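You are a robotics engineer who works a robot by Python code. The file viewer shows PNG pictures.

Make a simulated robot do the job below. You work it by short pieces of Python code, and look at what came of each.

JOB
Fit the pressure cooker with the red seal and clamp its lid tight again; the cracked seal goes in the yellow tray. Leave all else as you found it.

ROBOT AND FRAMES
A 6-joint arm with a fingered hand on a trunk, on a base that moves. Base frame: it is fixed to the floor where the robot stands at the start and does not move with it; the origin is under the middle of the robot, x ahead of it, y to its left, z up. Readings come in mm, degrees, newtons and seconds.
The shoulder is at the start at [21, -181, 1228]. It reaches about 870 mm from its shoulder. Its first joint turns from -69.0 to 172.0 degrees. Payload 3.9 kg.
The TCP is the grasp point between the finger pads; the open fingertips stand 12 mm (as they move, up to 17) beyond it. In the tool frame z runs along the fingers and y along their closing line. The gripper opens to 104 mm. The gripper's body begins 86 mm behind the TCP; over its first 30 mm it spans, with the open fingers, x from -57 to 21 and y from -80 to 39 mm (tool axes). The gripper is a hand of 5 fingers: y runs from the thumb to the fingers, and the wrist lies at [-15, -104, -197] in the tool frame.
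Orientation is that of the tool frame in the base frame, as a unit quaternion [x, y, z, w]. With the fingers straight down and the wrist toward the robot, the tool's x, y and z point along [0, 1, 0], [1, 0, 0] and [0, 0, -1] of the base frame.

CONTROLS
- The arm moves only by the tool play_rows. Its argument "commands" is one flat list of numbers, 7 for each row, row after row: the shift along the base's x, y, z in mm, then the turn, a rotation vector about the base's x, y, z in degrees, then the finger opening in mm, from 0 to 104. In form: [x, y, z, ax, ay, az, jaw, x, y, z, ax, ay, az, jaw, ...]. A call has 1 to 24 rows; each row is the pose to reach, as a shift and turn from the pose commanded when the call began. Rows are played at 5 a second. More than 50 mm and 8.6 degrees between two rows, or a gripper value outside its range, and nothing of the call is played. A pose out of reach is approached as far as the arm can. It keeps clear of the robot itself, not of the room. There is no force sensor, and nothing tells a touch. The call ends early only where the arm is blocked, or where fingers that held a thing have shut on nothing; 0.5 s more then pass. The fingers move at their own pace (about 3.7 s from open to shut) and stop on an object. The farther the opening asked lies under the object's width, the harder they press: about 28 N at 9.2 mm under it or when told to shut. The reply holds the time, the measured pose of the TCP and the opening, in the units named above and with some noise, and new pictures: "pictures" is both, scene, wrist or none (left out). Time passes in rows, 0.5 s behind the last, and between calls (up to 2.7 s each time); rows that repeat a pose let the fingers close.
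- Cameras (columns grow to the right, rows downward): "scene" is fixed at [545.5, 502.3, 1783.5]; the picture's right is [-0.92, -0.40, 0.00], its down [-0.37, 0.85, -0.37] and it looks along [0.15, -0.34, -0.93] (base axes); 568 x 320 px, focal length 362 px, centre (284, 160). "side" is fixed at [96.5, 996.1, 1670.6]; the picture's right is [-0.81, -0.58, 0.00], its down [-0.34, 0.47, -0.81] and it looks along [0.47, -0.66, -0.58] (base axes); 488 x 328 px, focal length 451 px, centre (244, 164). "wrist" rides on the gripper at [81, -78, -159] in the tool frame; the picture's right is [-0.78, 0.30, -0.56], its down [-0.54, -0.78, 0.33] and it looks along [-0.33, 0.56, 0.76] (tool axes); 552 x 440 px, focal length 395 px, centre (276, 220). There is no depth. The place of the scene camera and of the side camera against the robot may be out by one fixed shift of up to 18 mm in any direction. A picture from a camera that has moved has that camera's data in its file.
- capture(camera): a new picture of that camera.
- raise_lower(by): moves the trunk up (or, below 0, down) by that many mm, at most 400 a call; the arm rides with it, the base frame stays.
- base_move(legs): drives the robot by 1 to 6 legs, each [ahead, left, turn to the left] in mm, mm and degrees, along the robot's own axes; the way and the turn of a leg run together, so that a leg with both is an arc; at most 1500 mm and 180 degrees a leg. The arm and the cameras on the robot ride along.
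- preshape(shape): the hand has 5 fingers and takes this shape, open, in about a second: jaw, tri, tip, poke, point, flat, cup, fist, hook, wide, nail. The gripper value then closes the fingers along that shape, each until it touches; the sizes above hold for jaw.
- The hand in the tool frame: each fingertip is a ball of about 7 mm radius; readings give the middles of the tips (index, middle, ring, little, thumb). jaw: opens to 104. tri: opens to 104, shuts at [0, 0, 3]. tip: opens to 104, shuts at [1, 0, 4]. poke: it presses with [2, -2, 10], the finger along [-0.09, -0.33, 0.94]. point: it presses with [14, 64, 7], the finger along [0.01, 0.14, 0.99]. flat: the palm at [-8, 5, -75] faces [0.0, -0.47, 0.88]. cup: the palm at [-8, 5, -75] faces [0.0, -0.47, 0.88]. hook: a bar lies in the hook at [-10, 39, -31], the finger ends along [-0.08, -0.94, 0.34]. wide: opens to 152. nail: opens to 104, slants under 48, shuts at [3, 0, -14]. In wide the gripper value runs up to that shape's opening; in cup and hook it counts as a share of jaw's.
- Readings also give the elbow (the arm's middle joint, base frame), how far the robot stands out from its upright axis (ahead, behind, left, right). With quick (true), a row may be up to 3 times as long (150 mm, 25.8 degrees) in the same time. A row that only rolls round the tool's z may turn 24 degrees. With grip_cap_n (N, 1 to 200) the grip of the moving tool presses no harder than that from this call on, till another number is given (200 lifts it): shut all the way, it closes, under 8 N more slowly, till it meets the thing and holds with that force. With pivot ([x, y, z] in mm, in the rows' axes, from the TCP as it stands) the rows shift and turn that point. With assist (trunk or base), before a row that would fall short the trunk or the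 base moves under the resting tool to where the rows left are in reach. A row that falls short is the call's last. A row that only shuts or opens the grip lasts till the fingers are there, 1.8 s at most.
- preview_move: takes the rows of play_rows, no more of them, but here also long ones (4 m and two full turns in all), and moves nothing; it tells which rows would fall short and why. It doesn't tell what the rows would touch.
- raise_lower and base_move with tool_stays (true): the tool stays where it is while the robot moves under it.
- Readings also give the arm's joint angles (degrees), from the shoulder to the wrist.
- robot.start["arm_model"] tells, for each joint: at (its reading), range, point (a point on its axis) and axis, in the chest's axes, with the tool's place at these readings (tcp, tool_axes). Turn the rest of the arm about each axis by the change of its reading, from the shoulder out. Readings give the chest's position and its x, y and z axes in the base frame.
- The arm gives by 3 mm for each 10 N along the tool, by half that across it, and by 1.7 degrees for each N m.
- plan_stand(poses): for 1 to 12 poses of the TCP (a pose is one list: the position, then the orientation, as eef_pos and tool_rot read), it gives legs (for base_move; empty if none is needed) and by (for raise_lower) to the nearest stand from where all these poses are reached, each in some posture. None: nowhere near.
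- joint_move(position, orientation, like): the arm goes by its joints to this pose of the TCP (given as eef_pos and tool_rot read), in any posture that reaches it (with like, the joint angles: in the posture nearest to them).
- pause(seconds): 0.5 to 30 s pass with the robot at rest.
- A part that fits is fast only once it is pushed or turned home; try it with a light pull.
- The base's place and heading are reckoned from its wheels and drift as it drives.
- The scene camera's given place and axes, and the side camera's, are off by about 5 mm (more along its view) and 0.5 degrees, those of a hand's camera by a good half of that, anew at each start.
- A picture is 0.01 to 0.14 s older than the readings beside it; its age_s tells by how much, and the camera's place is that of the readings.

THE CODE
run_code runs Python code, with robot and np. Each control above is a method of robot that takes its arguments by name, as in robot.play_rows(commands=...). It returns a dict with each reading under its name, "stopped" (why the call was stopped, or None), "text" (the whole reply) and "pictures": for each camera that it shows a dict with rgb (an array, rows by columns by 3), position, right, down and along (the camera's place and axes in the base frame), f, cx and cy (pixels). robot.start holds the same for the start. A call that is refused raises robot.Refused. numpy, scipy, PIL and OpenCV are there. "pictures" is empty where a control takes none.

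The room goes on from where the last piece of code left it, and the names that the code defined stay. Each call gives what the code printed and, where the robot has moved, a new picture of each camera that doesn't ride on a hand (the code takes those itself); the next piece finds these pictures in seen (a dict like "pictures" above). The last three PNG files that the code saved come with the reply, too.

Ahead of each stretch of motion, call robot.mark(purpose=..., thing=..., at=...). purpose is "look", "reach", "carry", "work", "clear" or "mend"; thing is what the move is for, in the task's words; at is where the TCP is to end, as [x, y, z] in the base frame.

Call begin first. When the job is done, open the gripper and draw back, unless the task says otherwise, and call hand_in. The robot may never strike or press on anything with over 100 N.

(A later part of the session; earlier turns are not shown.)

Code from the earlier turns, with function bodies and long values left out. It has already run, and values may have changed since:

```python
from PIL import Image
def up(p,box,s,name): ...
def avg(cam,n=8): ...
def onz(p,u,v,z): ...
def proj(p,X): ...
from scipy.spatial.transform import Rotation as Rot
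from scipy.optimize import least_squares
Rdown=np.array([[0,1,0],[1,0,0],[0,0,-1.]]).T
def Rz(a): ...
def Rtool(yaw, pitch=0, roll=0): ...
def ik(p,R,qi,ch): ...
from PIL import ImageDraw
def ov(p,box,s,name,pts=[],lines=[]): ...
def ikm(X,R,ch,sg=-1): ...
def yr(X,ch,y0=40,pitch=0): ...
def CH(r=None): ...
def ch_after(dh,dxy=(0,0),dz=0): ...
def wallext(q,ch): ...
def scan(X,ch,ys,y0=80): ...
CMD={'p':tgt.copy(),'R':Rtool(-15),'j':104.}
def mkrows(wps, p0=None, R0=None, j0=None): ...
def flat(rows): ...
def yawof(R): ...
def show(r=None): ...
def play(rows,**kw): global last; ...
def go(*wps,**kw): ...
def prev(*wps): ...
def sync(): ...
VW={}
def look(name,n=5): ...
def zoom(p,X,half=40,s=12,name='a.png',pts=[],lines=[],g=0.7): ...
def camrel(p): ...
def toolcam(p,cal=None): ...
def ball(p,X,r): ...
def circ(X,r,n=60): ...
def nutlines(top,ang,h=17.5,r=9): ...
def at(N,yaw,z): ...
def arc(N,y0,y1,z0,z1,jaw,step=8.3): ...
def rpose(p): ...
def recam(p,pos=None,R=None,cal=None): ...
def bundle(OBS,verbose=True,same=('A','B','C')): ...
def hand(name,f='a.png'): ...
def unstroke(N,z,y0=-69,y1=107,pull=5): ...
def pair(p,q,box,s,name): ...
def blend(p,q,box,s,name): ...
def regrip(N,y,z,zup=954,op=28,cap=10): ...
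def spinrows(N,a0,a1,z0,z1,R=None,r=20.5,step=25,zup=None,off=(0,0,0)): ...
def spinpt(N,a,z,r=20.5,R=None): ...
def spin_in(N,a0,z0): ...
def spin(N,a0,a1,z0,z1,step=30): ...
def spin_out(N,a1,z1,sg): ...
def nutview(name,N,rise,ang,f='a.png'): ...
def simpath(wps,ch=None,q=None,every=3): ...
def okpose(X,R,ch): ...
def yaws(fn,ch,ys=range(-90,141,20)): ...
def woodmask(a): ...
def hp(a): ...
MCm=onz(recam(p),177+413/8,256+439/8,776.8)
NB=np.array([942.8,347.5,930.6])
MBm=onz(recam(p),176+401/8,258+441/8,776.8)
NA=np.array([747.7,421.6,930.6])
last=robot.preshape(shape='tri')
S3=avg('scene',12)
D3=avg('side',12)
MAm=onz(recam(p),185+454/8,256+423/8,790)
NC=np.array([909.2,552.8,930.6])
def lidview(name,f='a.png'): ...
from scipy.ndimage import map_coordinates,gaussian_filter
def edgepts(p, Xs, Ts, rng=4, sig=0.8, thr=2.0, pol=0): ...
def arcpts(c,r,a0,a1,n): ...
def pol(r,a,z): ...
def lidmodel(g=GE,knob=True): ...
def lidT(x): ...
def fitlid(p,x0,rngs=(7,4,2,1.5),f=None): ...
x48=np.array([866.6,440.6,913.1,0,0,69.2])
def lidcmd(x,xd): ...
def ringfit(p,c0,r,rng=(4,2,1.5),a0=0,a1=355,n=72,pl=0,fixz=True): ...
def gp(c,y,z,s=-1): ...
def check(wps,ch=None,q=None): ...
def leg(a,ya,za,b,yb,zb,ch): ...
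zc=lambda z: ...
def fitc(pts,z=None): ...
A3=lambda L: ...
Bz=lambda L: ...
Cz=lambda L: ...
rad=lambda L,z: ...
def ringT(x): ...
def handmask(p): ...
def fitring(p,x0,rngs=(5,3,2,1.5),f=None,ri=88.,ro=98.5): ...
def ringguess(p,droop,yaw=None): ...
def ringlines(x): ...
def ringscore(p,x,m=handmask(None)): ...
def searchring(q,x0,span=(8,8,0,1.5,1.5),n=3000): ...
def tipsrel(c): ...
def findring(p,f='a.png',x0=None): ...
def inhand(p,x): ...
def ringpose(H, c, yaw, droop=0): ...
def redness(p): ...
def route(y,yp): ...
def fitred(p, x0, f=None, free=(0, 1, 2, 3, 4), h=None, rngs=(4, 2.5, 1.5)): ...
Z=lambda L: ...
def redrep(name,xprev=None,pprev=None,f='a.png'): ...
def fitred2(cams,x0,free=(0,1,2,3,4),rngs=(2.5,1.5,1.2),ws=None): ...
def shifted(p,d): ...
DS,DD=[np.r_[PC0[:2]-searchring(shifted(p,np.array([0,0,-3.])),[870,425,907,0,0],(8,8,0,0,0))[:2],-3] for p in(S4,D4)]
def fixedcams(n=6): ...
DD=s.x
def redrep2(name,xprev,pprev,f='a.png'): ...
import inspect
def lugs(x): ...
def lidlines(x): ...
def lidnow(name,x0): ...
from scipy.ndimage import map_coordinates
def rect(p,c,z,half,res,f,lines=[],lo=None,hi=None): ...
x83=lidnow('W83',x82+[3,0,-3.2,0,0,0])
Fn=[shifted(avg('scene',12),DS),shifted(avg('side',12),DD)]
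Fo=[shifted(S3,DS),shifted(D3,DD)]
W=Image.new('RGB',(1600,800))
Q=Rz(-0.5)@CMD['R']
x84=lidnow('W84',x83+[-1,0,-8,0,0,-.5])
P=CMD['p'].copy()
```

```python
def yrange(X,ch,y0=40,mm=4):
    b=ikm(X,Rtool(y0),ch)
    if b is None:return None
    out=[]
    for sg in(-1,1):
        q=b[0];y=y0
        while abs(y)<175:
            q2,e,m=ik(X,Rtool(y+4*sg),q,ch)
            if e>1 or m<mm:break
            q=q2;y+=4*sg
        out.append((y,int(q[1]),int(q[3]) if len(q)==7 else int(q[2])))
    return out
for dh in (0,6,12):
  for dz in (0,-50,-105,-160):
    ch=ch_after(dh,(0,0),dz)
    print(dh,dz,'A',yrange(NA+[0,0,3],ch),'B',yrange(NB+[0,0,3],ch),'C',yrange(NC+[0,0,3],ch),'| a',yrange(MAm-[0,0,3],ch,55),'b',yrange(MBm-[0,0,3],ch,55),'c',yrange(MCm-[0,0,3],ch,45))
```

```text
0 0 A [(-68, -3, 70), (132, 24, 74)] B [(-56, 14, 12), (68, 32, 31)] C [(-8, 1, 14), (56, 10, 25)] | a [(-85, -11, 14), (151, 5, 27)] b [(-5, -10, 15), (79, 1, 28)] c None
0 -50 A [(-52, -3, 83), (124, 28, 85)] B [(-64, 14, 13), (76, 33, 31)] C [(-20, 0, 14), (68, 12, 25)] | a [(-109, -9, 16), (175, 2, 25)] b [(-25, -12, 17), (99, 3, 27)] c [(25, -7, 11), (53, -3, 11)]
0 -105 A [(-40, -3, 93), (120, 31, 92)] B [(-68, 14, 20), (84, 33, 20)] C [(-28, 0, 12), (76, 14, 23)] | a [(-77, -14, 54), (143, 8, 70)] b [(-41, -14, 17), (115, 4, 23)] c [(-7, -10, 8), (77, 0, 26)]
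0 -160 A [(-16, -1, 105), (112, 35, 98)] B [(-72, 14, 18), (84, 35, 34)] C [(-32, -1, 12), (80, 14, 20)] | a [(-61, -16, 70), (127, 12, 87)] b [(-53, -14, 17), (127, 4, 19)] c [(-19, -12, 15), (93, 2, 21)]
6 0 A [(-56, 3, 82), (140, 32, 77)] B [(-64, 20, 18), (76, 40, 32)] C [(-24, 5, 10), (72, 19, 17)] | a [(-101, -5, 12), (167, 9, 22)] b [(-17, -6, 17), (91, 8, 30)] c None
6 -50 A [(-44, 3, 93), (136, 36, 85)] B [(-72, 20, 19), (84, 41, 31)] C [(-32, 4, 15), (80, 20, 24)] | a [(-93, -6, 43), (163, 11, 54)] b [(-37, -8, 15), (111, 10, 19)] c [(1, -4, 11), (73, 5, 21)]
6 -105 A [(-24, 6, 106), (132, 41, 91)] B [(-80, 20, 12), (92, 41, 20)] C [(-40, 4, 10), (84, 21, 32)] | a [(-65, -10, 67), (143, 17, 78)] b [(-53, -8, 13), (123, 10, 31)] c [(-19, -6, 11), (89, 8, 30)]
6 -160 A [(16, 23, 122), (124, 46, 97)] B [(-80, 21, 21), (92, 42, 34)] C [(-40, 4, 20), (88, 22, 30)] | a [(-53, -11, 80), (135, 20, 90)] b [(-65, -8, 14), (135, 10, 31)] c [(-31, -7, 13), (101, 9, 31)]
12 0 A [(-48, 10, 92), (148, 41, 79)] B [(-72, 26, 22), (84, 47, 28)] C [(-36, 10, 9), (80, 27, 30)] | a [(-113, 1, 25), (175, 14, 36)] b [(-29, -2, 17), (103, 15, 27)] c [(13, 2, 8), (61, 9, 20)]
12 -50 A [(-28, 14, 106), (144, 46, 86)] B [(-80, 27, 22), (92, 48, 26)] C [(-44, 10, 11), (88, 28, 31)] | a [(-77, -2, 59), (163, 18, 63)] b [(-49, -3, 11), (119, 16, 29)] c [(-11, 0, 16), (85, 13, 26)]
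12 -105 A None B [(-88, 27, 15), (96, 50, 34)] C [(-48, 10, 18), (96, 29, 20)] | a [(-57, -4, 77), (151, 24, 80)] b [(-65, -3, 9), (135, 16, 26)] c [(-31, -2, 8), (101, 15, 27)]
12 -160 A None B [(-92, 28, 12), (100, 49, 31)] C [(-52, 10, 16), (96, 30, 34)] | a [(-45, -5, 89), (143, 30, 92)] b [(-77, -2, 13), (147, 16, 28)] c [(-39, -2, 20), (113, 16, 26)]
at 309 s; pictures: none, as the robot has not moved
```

```python
NO=np.array([0,-2.2,0.])
P=CMD['p']+[0,0,-.6]
robot.mark(purpose='clear',thing='lid',at=[866,439,986])
go((P,None,58,3),([866,439,986],27,None,16),grip_cap_n=200)
p=look('W86');x86=fitlid(recam(p),x48,f='b.png')
wps=[([820,462,992],36,40,30),([720,497,975],52,28,40),([686,506,925],58,None,40),(at(MAm,58,850),None,None,38),(at(MAm,58,818),None,None,20)]
prev(*wps)
robot.mark(purpose='reach',thing='wing nut',at=at(MAm,58,787).tolist())
go(*wps)
p=look('W87');zoom(recam(p),MAm,40,12,'a.png',lines=nutlines(MAm,155));print(last['eef_pos']-CMD['p'])
```

```text
t 311.7 pos [865.6, 439.3, 987.2] yaw 27.1 tilt [-0.08 -0.35] open 57.2 q [30.2, 17.4, 0.0, 84.8, 9.1, -78.8, 10.8] stopped None 
   tips [[10.0, 36.2, 4.3], [-8.9, 36.0, 4.1], [-25.0, -6.5, -54.8], [-37.3, -7.9, -62.1], [-0.3, -36.8, 2.9]]
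lid [866.3  440.31 913.89  -0.25   0.31  69.17] rms 0.26 147 / 170 [-0.02, -0.02, -0.03, 0.15, -0.4, -0.01]
every row is in reach
fingertips at the last pose, as now bent (base frame): [[695.0, 543.0, 813.0], [711.0, 534.0, 813.0], [701.0, 489.0, 872.0], [711.0, 482.0, 879.0], [664.0, 477.0, 815.0]]
t 315.0 pos [682.5, 507.5, 820.4] yaw 57.8 tilt [-0.06 -0.22] open 27.5 q [8.3, 0.2, 0.0, 91.0, 11.4, -64.1, -19.0] stopped None 
   tips [[8.6, 20.7, 4.5], [-8.3, 21.2, 3.4], [-25.0, -6.5, -54.8], [-36.6, -8.4, -61.3], [-1.2, -22.0, 3.1]]
box (198, 269, 278, 349) scale 12
[-2.09  0.29  2.4 ]
at 315 s; pictures: scene, side, b.png, a.png
```

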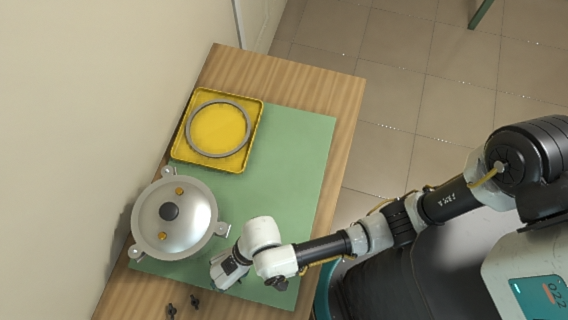

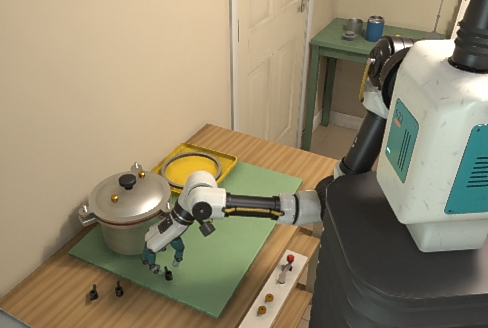

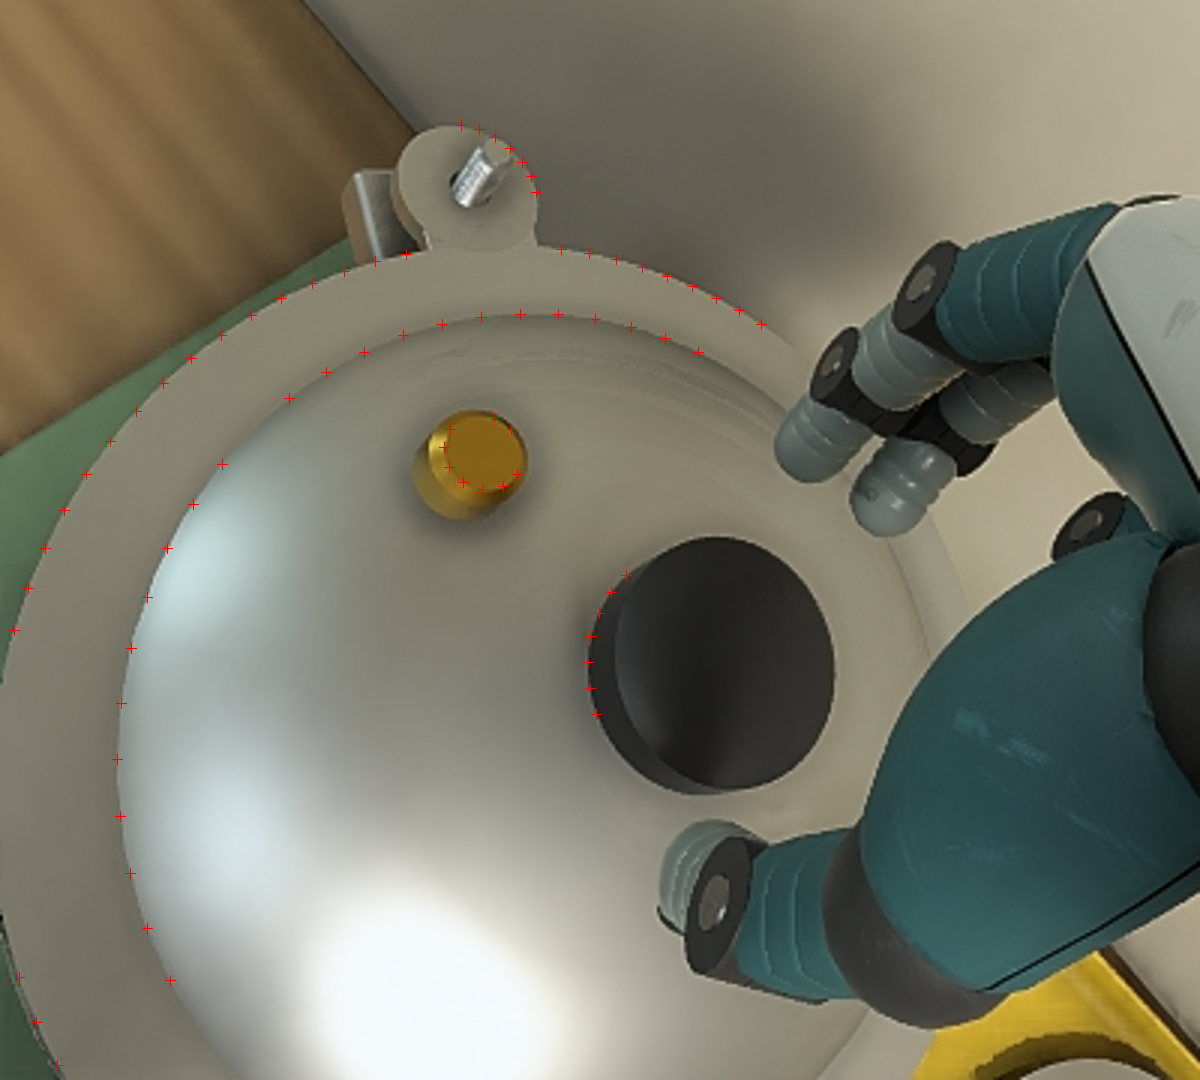

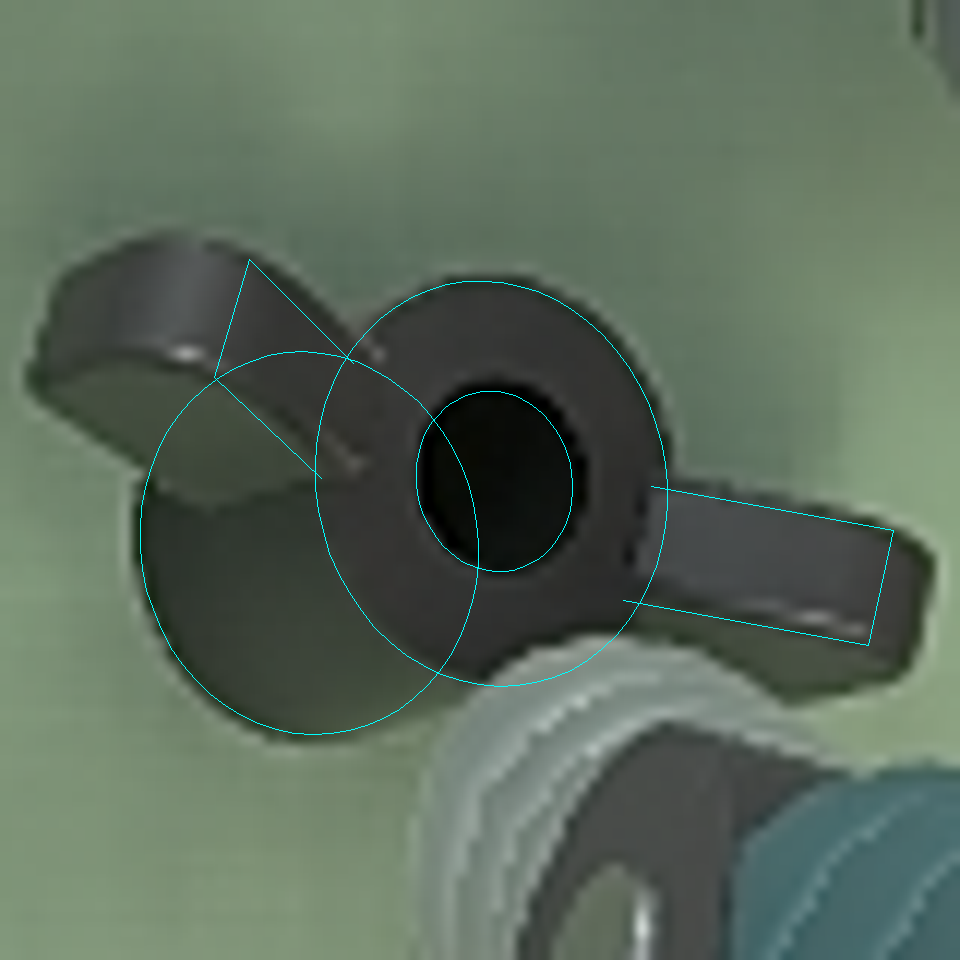

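```python
o=np.array([1.3,-0.2,-1.5])
go((at(MAm,61,800)+o,61,None,12),(at(MAm,62,787)+o,62,None,7),(None,None,0),(None,None,0),grip_cap_n=10)
p=look('W88');zoom(recam(p),MAm,45,11,'a.png',lines=nutlines(MAm,153));print(last['eef_pos']-CMD['p'])
```

```text
t 317.9 pos [684.1, 507.1, 787.1] yaw 61.9 tilt [ 0.11 -0.03] open 9.8 q [9.1, 1.5, 0.0, 84.3, 16.1, -59.1, -25.1] stopped None 
   tips [[9.1, 9.3, 4.4], [-9.0, 11.3, 4.5], [-24.5, -7.5, -62.4], [-35.4, -8.3, -67.1], [-1.1, -13.9, 2.8]]
box (224, 252, 314, 342) scale 11
[-1.66  0.02  1.6 ]
at 318 s; pictures: scene, side, a.png
```

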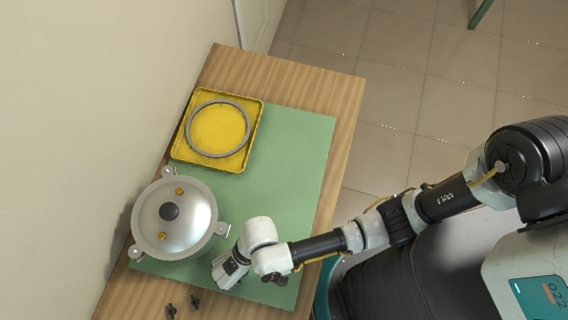

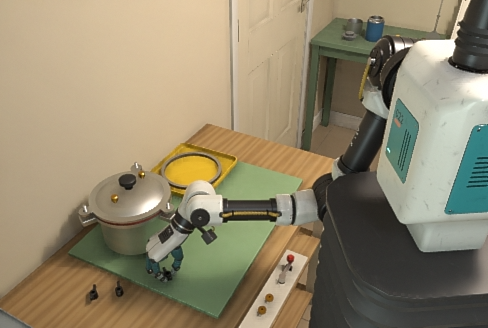

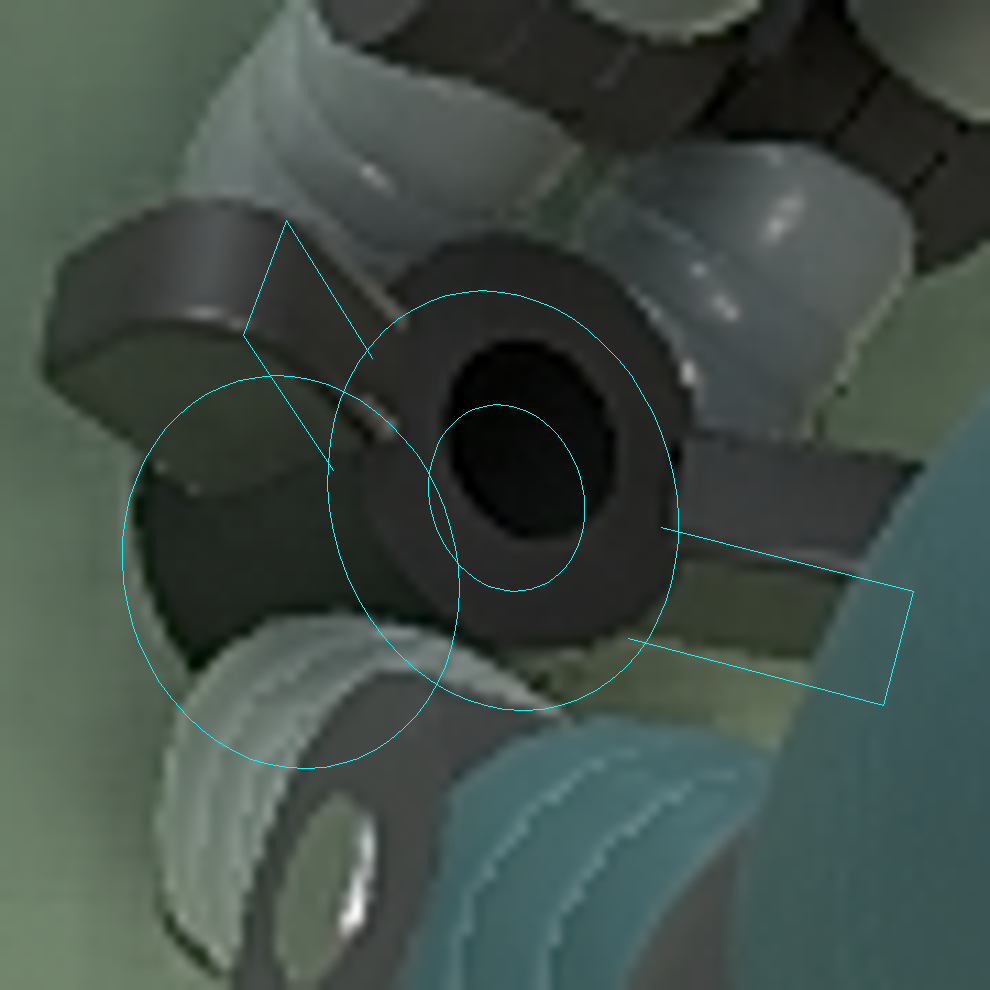

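```python
P=CMD['p'].copy()
wps=[(P+[0,0,14],None,None,7),(P+[0,0,95],64,None,28),([692,496,935],85,None,30),([722,455,968],108,None,28),(at(NA,124,968),124,None,20)]
prev(*wps)
robot.mark(purpose='carry',thing='wing nut',at=at(NA,124,933.5).tolist())
go(*wps,grip_cap_n=10)
p=look('W89',10);zoom(recam(p),NA+[0,0,15],70,8,'a.png',lines=[circ(NA,3),circ(NA-[0,0,17.3],16),circ(NA-[0,0,17.3],4.8)]);print(last['eef_pos']-CMD['p'])
zoom(toolcam(p),[0,-2,0],42,12,'b.png',g=.55)
```

```text
every row is in reach
fingertips at the last pose, as now bent (base frame): [[733.0, 427.0, 962.0], [747.0, 438.0, 963.0], [770.0, 432.0, 1029.0], [780.0, 438.0, 1034.0], [754.0, 413.0, 964.0]]
t 321.2 pos [747.5, 423.2, 966.9] yaw 124.1 tilt [0. 0.] open 9.7 q [30.6, 27.2, 0.0, 84.5, 64.8, -108.0, -71.3] stopped None 
   tips [[8.8, 9.9, 3.3], [-8.6, 9.7, 4.2], [-24.7, -4.0, -65.8], [-37.3, -6.2, -71.3], [-0.9, -14.5, 3.4]]
box (173, 234, 313, 374) scale 8
[ 1.03 -0.22 -1.1 ]
box (223, 256, 307, 340) scale 12
at 321 s; pictures: scene, side, a.png, b.png
```

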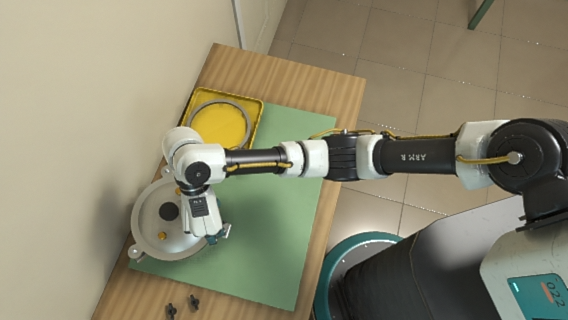

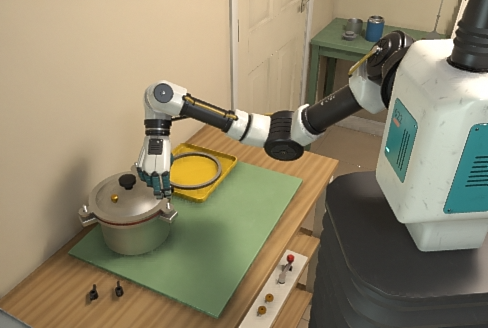

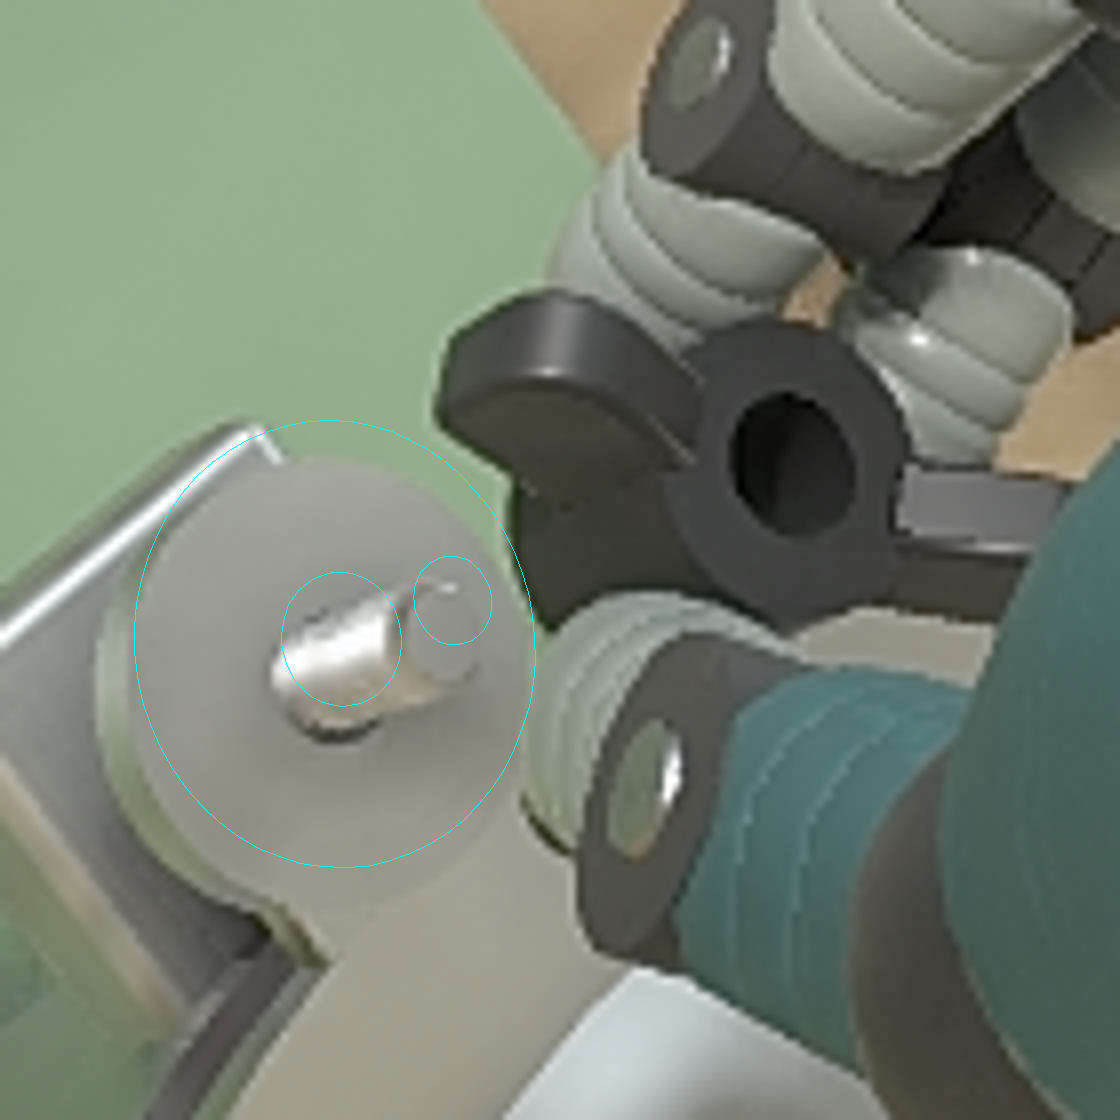

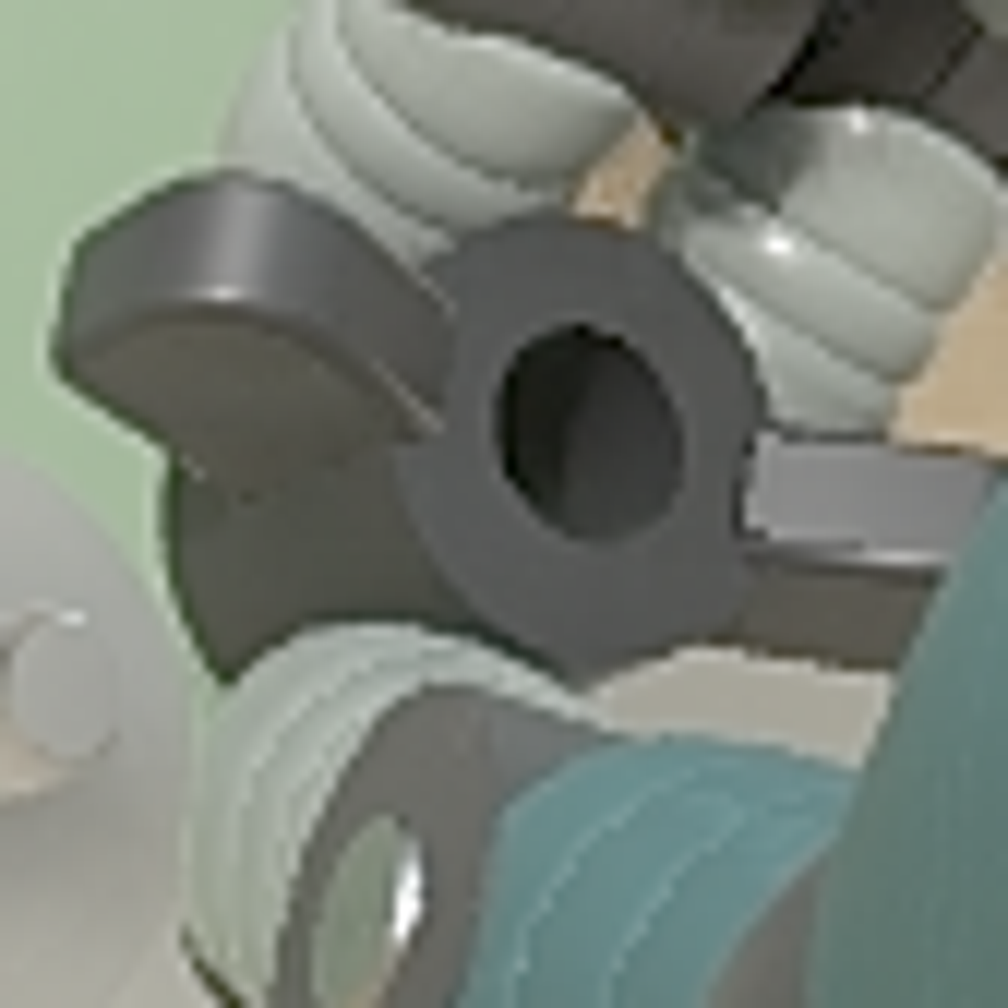

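```python
from scipy.spatial import ConvexHull
import cv2
NG=np.array([9.15,18.,4.3,2.9,15.5,1.5,6.5,7.,-12.])  # hub r,h, hole r, wing half thickness, tip circle x,z,r, root x at top, root z low
def nutparts(g):
    a=np.radians(np.arange(0,360,7.5));c=np.c_[np.cos(a),np.sin(a),0*a]
    hub=np.vstack([g[0]*c,g[0]*c-[0,0,g[1]]])
    o=np.vstack([np.c_[g[4]+g[6]*np.cos(a),0*a,g[5]+g[6]*np.sin(a)],[[g[7],0,0],[7,0,g[8]]]])
    w=np.vstack([o+[0,g[3],0],o-[0,g[3],0]])
    return [hub,w,w*[-1,-1,1],g[2]*c]
def nutT(x,B=np.eye(3)): return B@Rot.from_rotvec([x[3],x[4],0],degrees=True).as_matrix()@Rz(x[5]),B@np.array(x[:3])
def nutsil(p,x,g,B):
    R,t=nutT(x,B);PP=nutparts(g);U=[proj(p,P@R.T+t) for P in PP];H=[ConvexHull(u) for u in U];out=[]
    for k in range(4):
        v=H[k].vertices;acc=0
        for i,j in zip(v,np.roll(v,-1)):
            d=U[k][j]-U[k][i];L=np.linalg.norm(d)
            while acc<L:
                s=acc/L;u=U[k][i]+s*d;acc+=1.0
                if k<3 and any((H[m].equations[:,:2]@u+H[m].equations[:,2]).max()<1.0 for m in range(3) if m!=k):continue
                out.append((k,i,j,s,u[0],u[1],d[1]/L,-d[0]/L))
            acc-=L
    return np.array(out)
def nutedges(p,S,rg,mask=None):
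    im=gaussian_filter(np.sqrt(np.asarray(p['rgb'],float).mean(2)),.5);s=np.arange(-rg,rg+.01,.2)
    G=S[:,None,4:6]+S[:,None,6:8]*s[None,:,None];V=map_coordinates(im,[G[...,1]-.5,G[...,0]-.5],order=3,mode='nearest')**2
    D=np.gradient(V,.2,axis=1);k=D.argmax(1);e=S[:,4:6]+S[:,6:8]*s[k][:,None];ok=(k>0)&(k<len(s)-1)&(D.max(1)>4)
    if mask is not None: ok&=mask[S[:,5].astype(int),S[:,4].astype(int)]==0
    return e,ok
def nutres(p,x,g,B,S,e,ok):
    R,t=nutT(x,B);PP=nutparts(g);off=np.r_[0,np.cumsum([len(P) for P in PP])];A=np.vstack(PP);k=S[:,0].astype(int)
    X=A[off[k]+S[:,1].astype(int)]*(1-S[:,3:4])+A[off[k]+S[:,2].astype(int)]*S[:,3:4]
    return ((proj(p,X@R.T+t)-e)*S[:,6:8]).sum(1)[ok]
def fitnut(p,x0,free=(0,1,5),B=np.eye(3),rngs=(5,3,2,1.4),mask=None,f=None,pr=True):
    x=np.array(x0,float);free=list(free)
    for rg in rngs:
        S=nutsil(p,x,NG,B);e,ok=nutedges(p,S,rg,mask)
        def res(v):
            y=x.copy();y[free]=v;return nutres(p,y,NG,B,S,e,ok)
        s=least_squares(res,x[free],loss='soft_l1',f_scale=.3);x[free]=s.x
    if pr:print('nut',x,'med',np.median(abs(s.fun)).round(2),ok.sum(),'/',len(ok))
    if f is not None:
        S=nutsil(p,x,NG,B);e,ok=nutedges(p,S,rg,mask);c=S[:,4:6].mean(0).astype(int);q=dict(p);q['rgb']=255*(p['rgb']/255)**.6
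        box=(c[0]-50,c[1]-40,c[0]+50,c[1]+40);im=ov(q,box,8,None);d=ImageDraw.Draw(im)
        for u,o in zip((S[:,4:6]-box[:2])*8,ok):d.ellipse([u[0]-1.5,u[1]-1.5,u[0]+1.5,u[1]+1.5],fill='cyan' if o else 'red')
        if f:im.save(f)
        fitnut.im=im
    return x
V=[(recam(VW['W87']),np.r_[MAm,0,0,155]),(recam(VW['W47']),np.r_[MAm,0,0,155]),(recam(VW['W36']),np.r_[MBm,0,0,145]),(recam(VW['W28']),np.r_[MCm,0,0,133])]
XS=[fitnut(p,x) for p,x in V]
for it in range(3):
    D=[]
    for (p,_),x in zip(V,XS):
        S=nutsil(p,x,NG,np.eye(3));D.append((S,)+nutedges(p,S,2.5-.5*it))
    def res(v):
        return np.concatenate([nutres(p,np.r_[v[9+3*i:11+3*i],XS[i][2:5],v[11+3*i]],v[:9],np.eye(3),*D[i]) for i,(p,_) in enumerate(V)]+[(v[:9]-NG)*.3])
    s=least_squares(res,np.r_[NG,np.ravel([x[[0,1,5]] for x in XS])],loss='soft_l1',f_scale=.3);NG=s.x[:9]
    for i in range(4):XS[i][[0,1,5]]=s.x[9+3*i:12+3*i]
    print(NG,np.median(abs(s.fun)))
W=Image.new('RGB',(1600,1280))
for i,(p,_) in enumerate(V):XS[i]=fitnut(p,XS[i],rngs=(1.5,),f='');W.paste(fitnut.im,(i%2*800,i//2*640))
W.save('a.png')
```

```text
nut [683.52 505.31 790.     0.     0.   155.65] med 0.5 194 / 241
nut [683.03 505.1  790.     0.     0.   156.37] med 0.48 196 / 238
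nut [755.7  604.57 776.8    0.     0.   143.34] med 0.4 188 / 242
nut [799.85 647.78 776.8    0.     0.   131.07] med 0.41 189 / 250
[  9.21  19.27   4.44   2.77  16.2   -0.27   6.11   5.97 -13.17] 0.19776255545648125
[  9.2   19.3    4.45   2.84  16.35  -0.31   6.     6.75 -12.9 ] 0.19519839340103795
[  9.21  19.26   4.45   2.93  16.48  -0.3    5.88   6.99 -12.83] 0.1220416947584319
nut [684.07 505.52 790.     0.     0.   155.38] med 0.14 223 / 243
nut [683.47 505.21 790.     0.     0.   155.68] med 0.11 225 / 241
nut [756.05 604.56 776.8    0.     0.   142.08] med 0.11 207 / 244
nut [800.25 647.77 776.8    0.     0.   129.93] med 0.11 216 / 251
at 321 s; pictures: a.png
```

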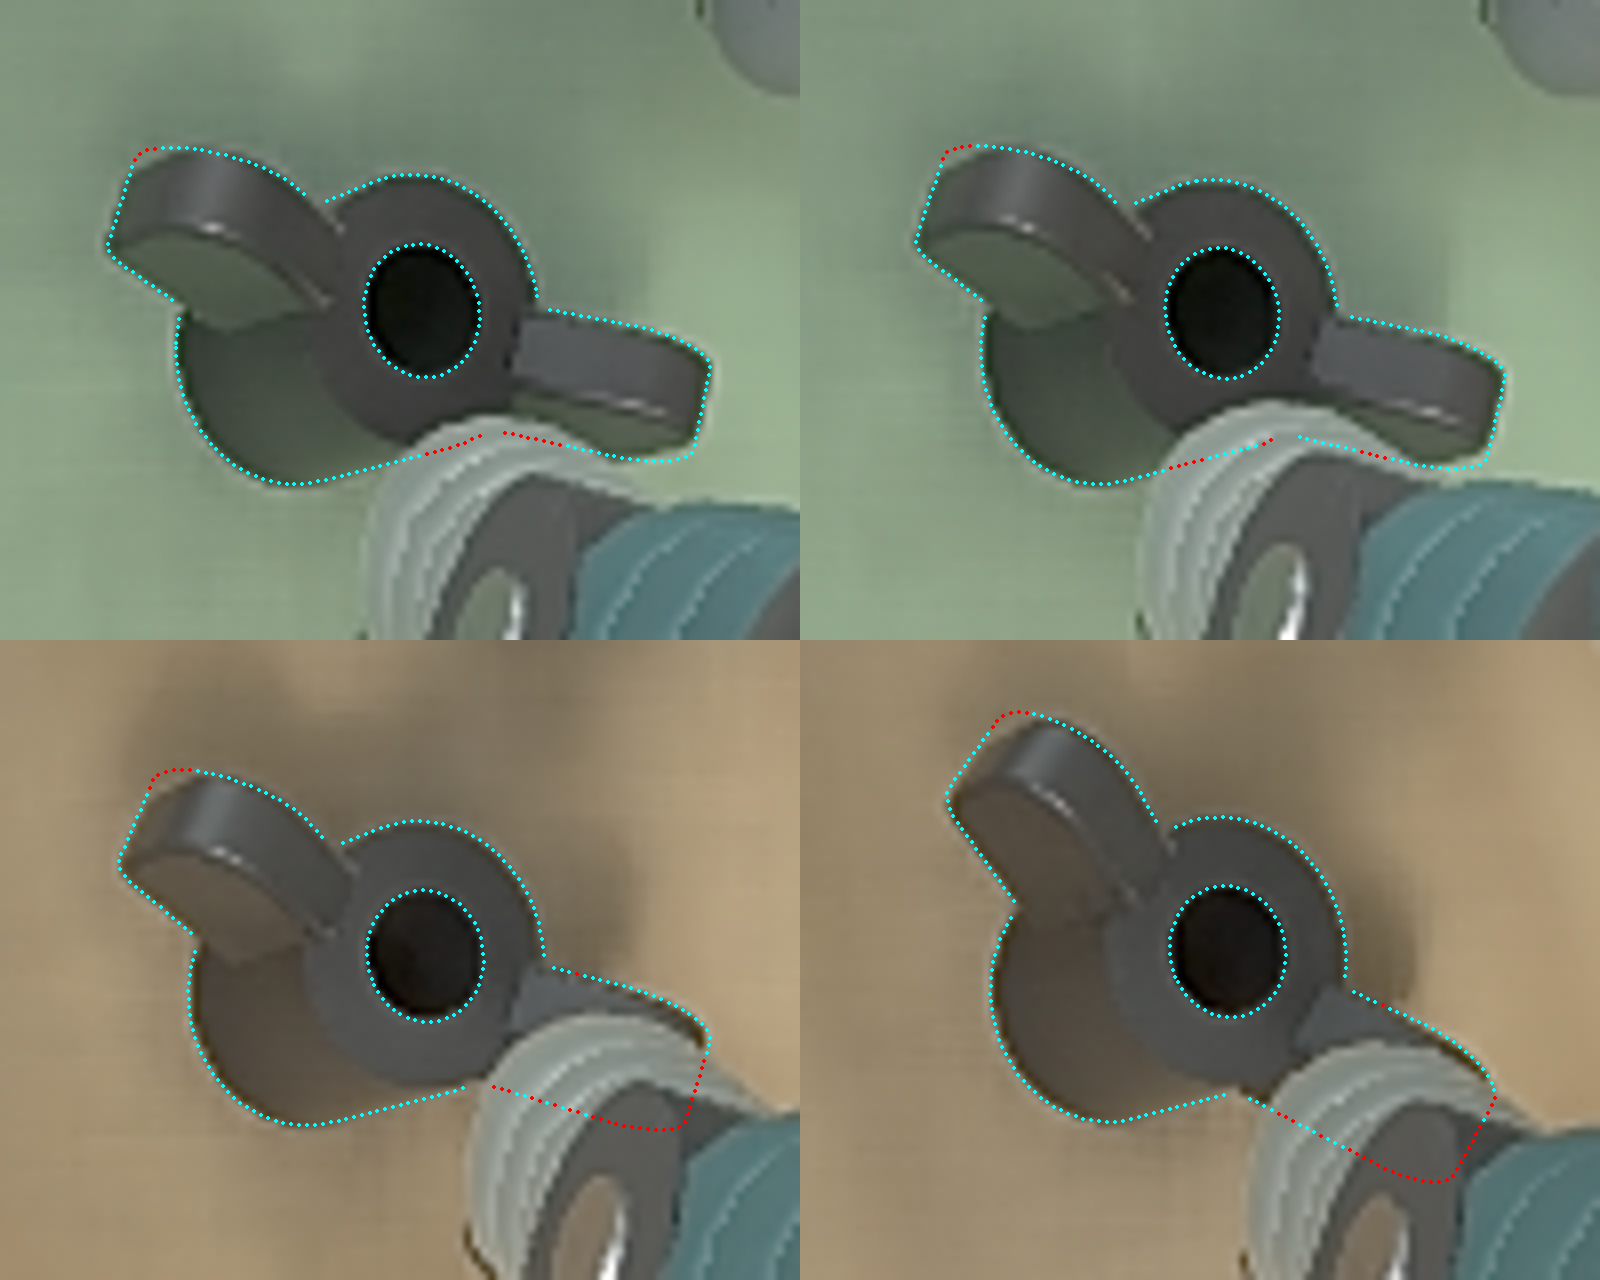

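```python
TM=np.zeros((440,552),np.uint8)
cv2.fillPoly(TM,[np.array([[236,318],[241,310],[250,305],[260,305],[274,311],[276,316],[296,316],[297,305],[306,288],[340,270],[340,400],[236,400]])],1)
HF={}
W=Image.new('RGB',(1600,1280))
for i,n in enumerate(('W88','W89','W45','W34','W24','W23')):
    print(n,VW[n]['r']['eef_pos'],np.array(VW[n]['r']['fingertips'])[[0,1,4]].tolist())
    q=toolcam(VW[n]);x=fitnut(q,[-1,0,3,0,0,95],B=Rdown,mask=TM,rngs=(7,5,3,2,1.4))
    x5=fitnut(q,x,free=(0,1,3,4,5),B=Rdown,mask=TM,rngs=(3,2,1.4))
    x6=fitnut(q,x5,free=range(6),B=Rdown,mask=TM,rngs=(2,1.4),f='');HF[n]=x6
    if i<4:W.paste(fitnut.im,(i%2*800,i//2*640))
W.save('a.png')
```

```text
W88 [684.1, 507.1, 787.1] [[9.1, 9.3, 4.4], [-9.0, 11.3, 4.5], [-1.1, -13.9, 2.8]]
nut [  1.17  -0.51   3.     0.     0.   100.1 ] med 0.22 182 / 270
nut [ 1.19 -0.48  3.   -2.88  2.62 99.64] med 0.23 187 / 277
nut [ 0.26  0.41  4.88 -2.55  2.26 99.81] med 0.2 188 / 278
W89 [747.5, 423.2, 966.9] [[8.8, 9.9, 3.3], [-8.6, 9.7, 4.2], [-0.9, -14.5, 3.4]]
nut [  1.08  -0.58   3.     0.     0.   100.38] med 0.28 172 / 270
nut [ 1.07 -0.44  3.   -3.58  2.8  99.8 ] med 0.21 190 / 277
nut [ 0.2   0.37  4.74 -3.36  2.37 99.93] med 0.2 193 / 280
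W45 [748.4, 422.6, 941.0] [[8.7, 10.5, 3.8], [-8.9, 10.7, 4.1], [0.1, -15.9, 2.9]]
nut [-1.64 -1.16  3.    0.    0.   88.56] med 0.19 176 / 282
nut [-1.67 -1.14  3.   -0.99 -0.87 88.11] med 0.2 173 / 283
nut [-0.97 -1.77  1.62 -1.2  -0.69 88.07] med 0.18 174 / 281
W34 [943.0, 347.5, 940.7] [[9.0, 7.9, 3.6], [-9.1, 8.8, 4.8], [0.2, -17.5, 3.0]]
nut [-3.53  1.71  3.    0.    0.   94.77] med 0.21 152 / 280
nut [-3.55  1.67  3.   -2.98 -1.23 93.63] med 0.21 171 / 284
nut [-2.4   0.67  0.67 -3.1  -0.54 93.66] med 0.18 173 / 280
W24 [912.4, 548.3, 938.6] [[9.3, 8.1, 4.7], [-9.7, 7.7, 3.9], [0.0, -17.0, 2.8]]
nut [-3.23  0.57  3.    0.    0.   86.45] med 0.2 176 / 287
nut [-3.29  0.62  3.   -0.12 -1.7  86.44] med 0.2 176 / 286
nut [-2.56 -0.03  1.56 -0.07 -1.33 86.45] med 0.19 175 / 284
W23 [910.4, 547.6, 933.2] [[9.3, 8.1, 4.7], [-9.7, 7.7, 3.9], [0.0, -17.0, 2.8]]
nut [-3.    0.41  3.    0.    0.   87.42] med 0.21 155 / 284
nut [-3.02  0.46  3.   -0.57 -0.59 87.12] med 0.21 157 / 287
nut [-2.32 -0.17  1.59 -0.61 -0.21 87.13] med 0.19 157 / 283
at 321 s; pictures: a.png
```

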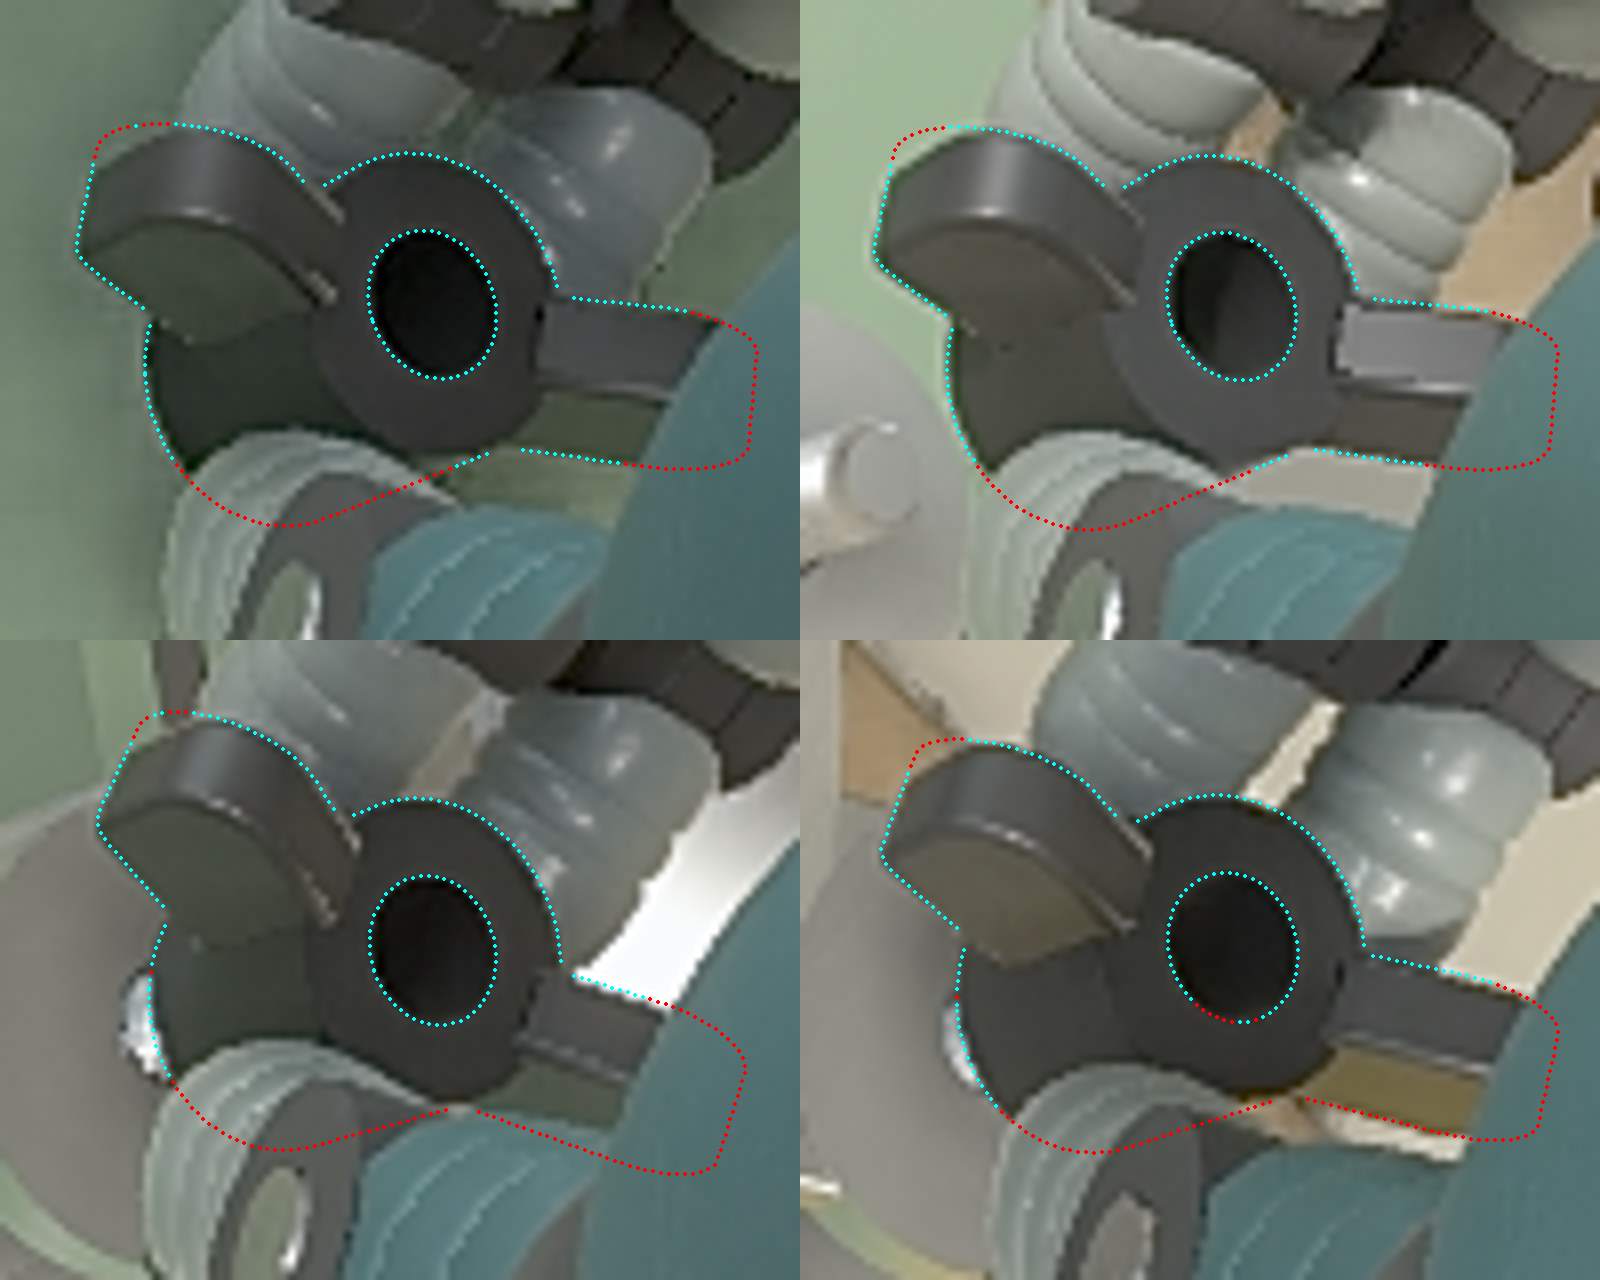

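```python
def studview(name,N,f='a.png'):
    q=recam(VW[name]);W=Image.new('RGB',(1400,700))
    W.paste(rect(q,N,N[2],10.5,.03,None,[(circ(N,3),'red')]),(0,0));W.paste(rect(q,N,N[2]-17.3,21,.06,None,[(circ(N,4.8),'red'),(circ(N,16),'red')]),(700,0));W.save(f)
def fitlug(q,N,az,z=None,a0=-110,a1=110,rngs=(8,4,2,1.5),mask=None):
    c=np.array([N[0],N[1],(N[2]-17.3) if z is None else z])
    for rg in rngs:
        X,T=arcpts([0,0,0],16,az+a0,az+a1,70);e,n,ok=edgepts(q,X+c,T+c,rg,sig=.6,thr=3)
        ok&=X[:,:2]@(q['position']-c)[:2]<0
        if mask is not None: ok&=mask[np.clip(e[:,1],0,439).astype(int),np.clip(e[:,0],0,551).astype(int)]==0
        s=least_squares(lambda v:((proj(q,X+np.r_[v,c[2]])-e)*n).sum(1)[ok],c[:2],loss='soft_l1',f_scale=.2);c[:2]=s.x
    print('lug',c,ok.sum(),np.median(abs(s.fun)).round(2));return c
q=recam(VW['W89']);SA=onz(q,228.9,313.75,930.6) if len(inspect.signature(onz).parameters)==4 else onz(q,(228.9,313.75),930.6)
print(SA,SA-NA);studview('W89',SA);up(VW['W89'],None,2,'b.png')
```

```text
[749.64 419.86 930.6 ] [ 1.94 -1.74  0.  ]
at 321 s; pictures: a.png, b.png
```

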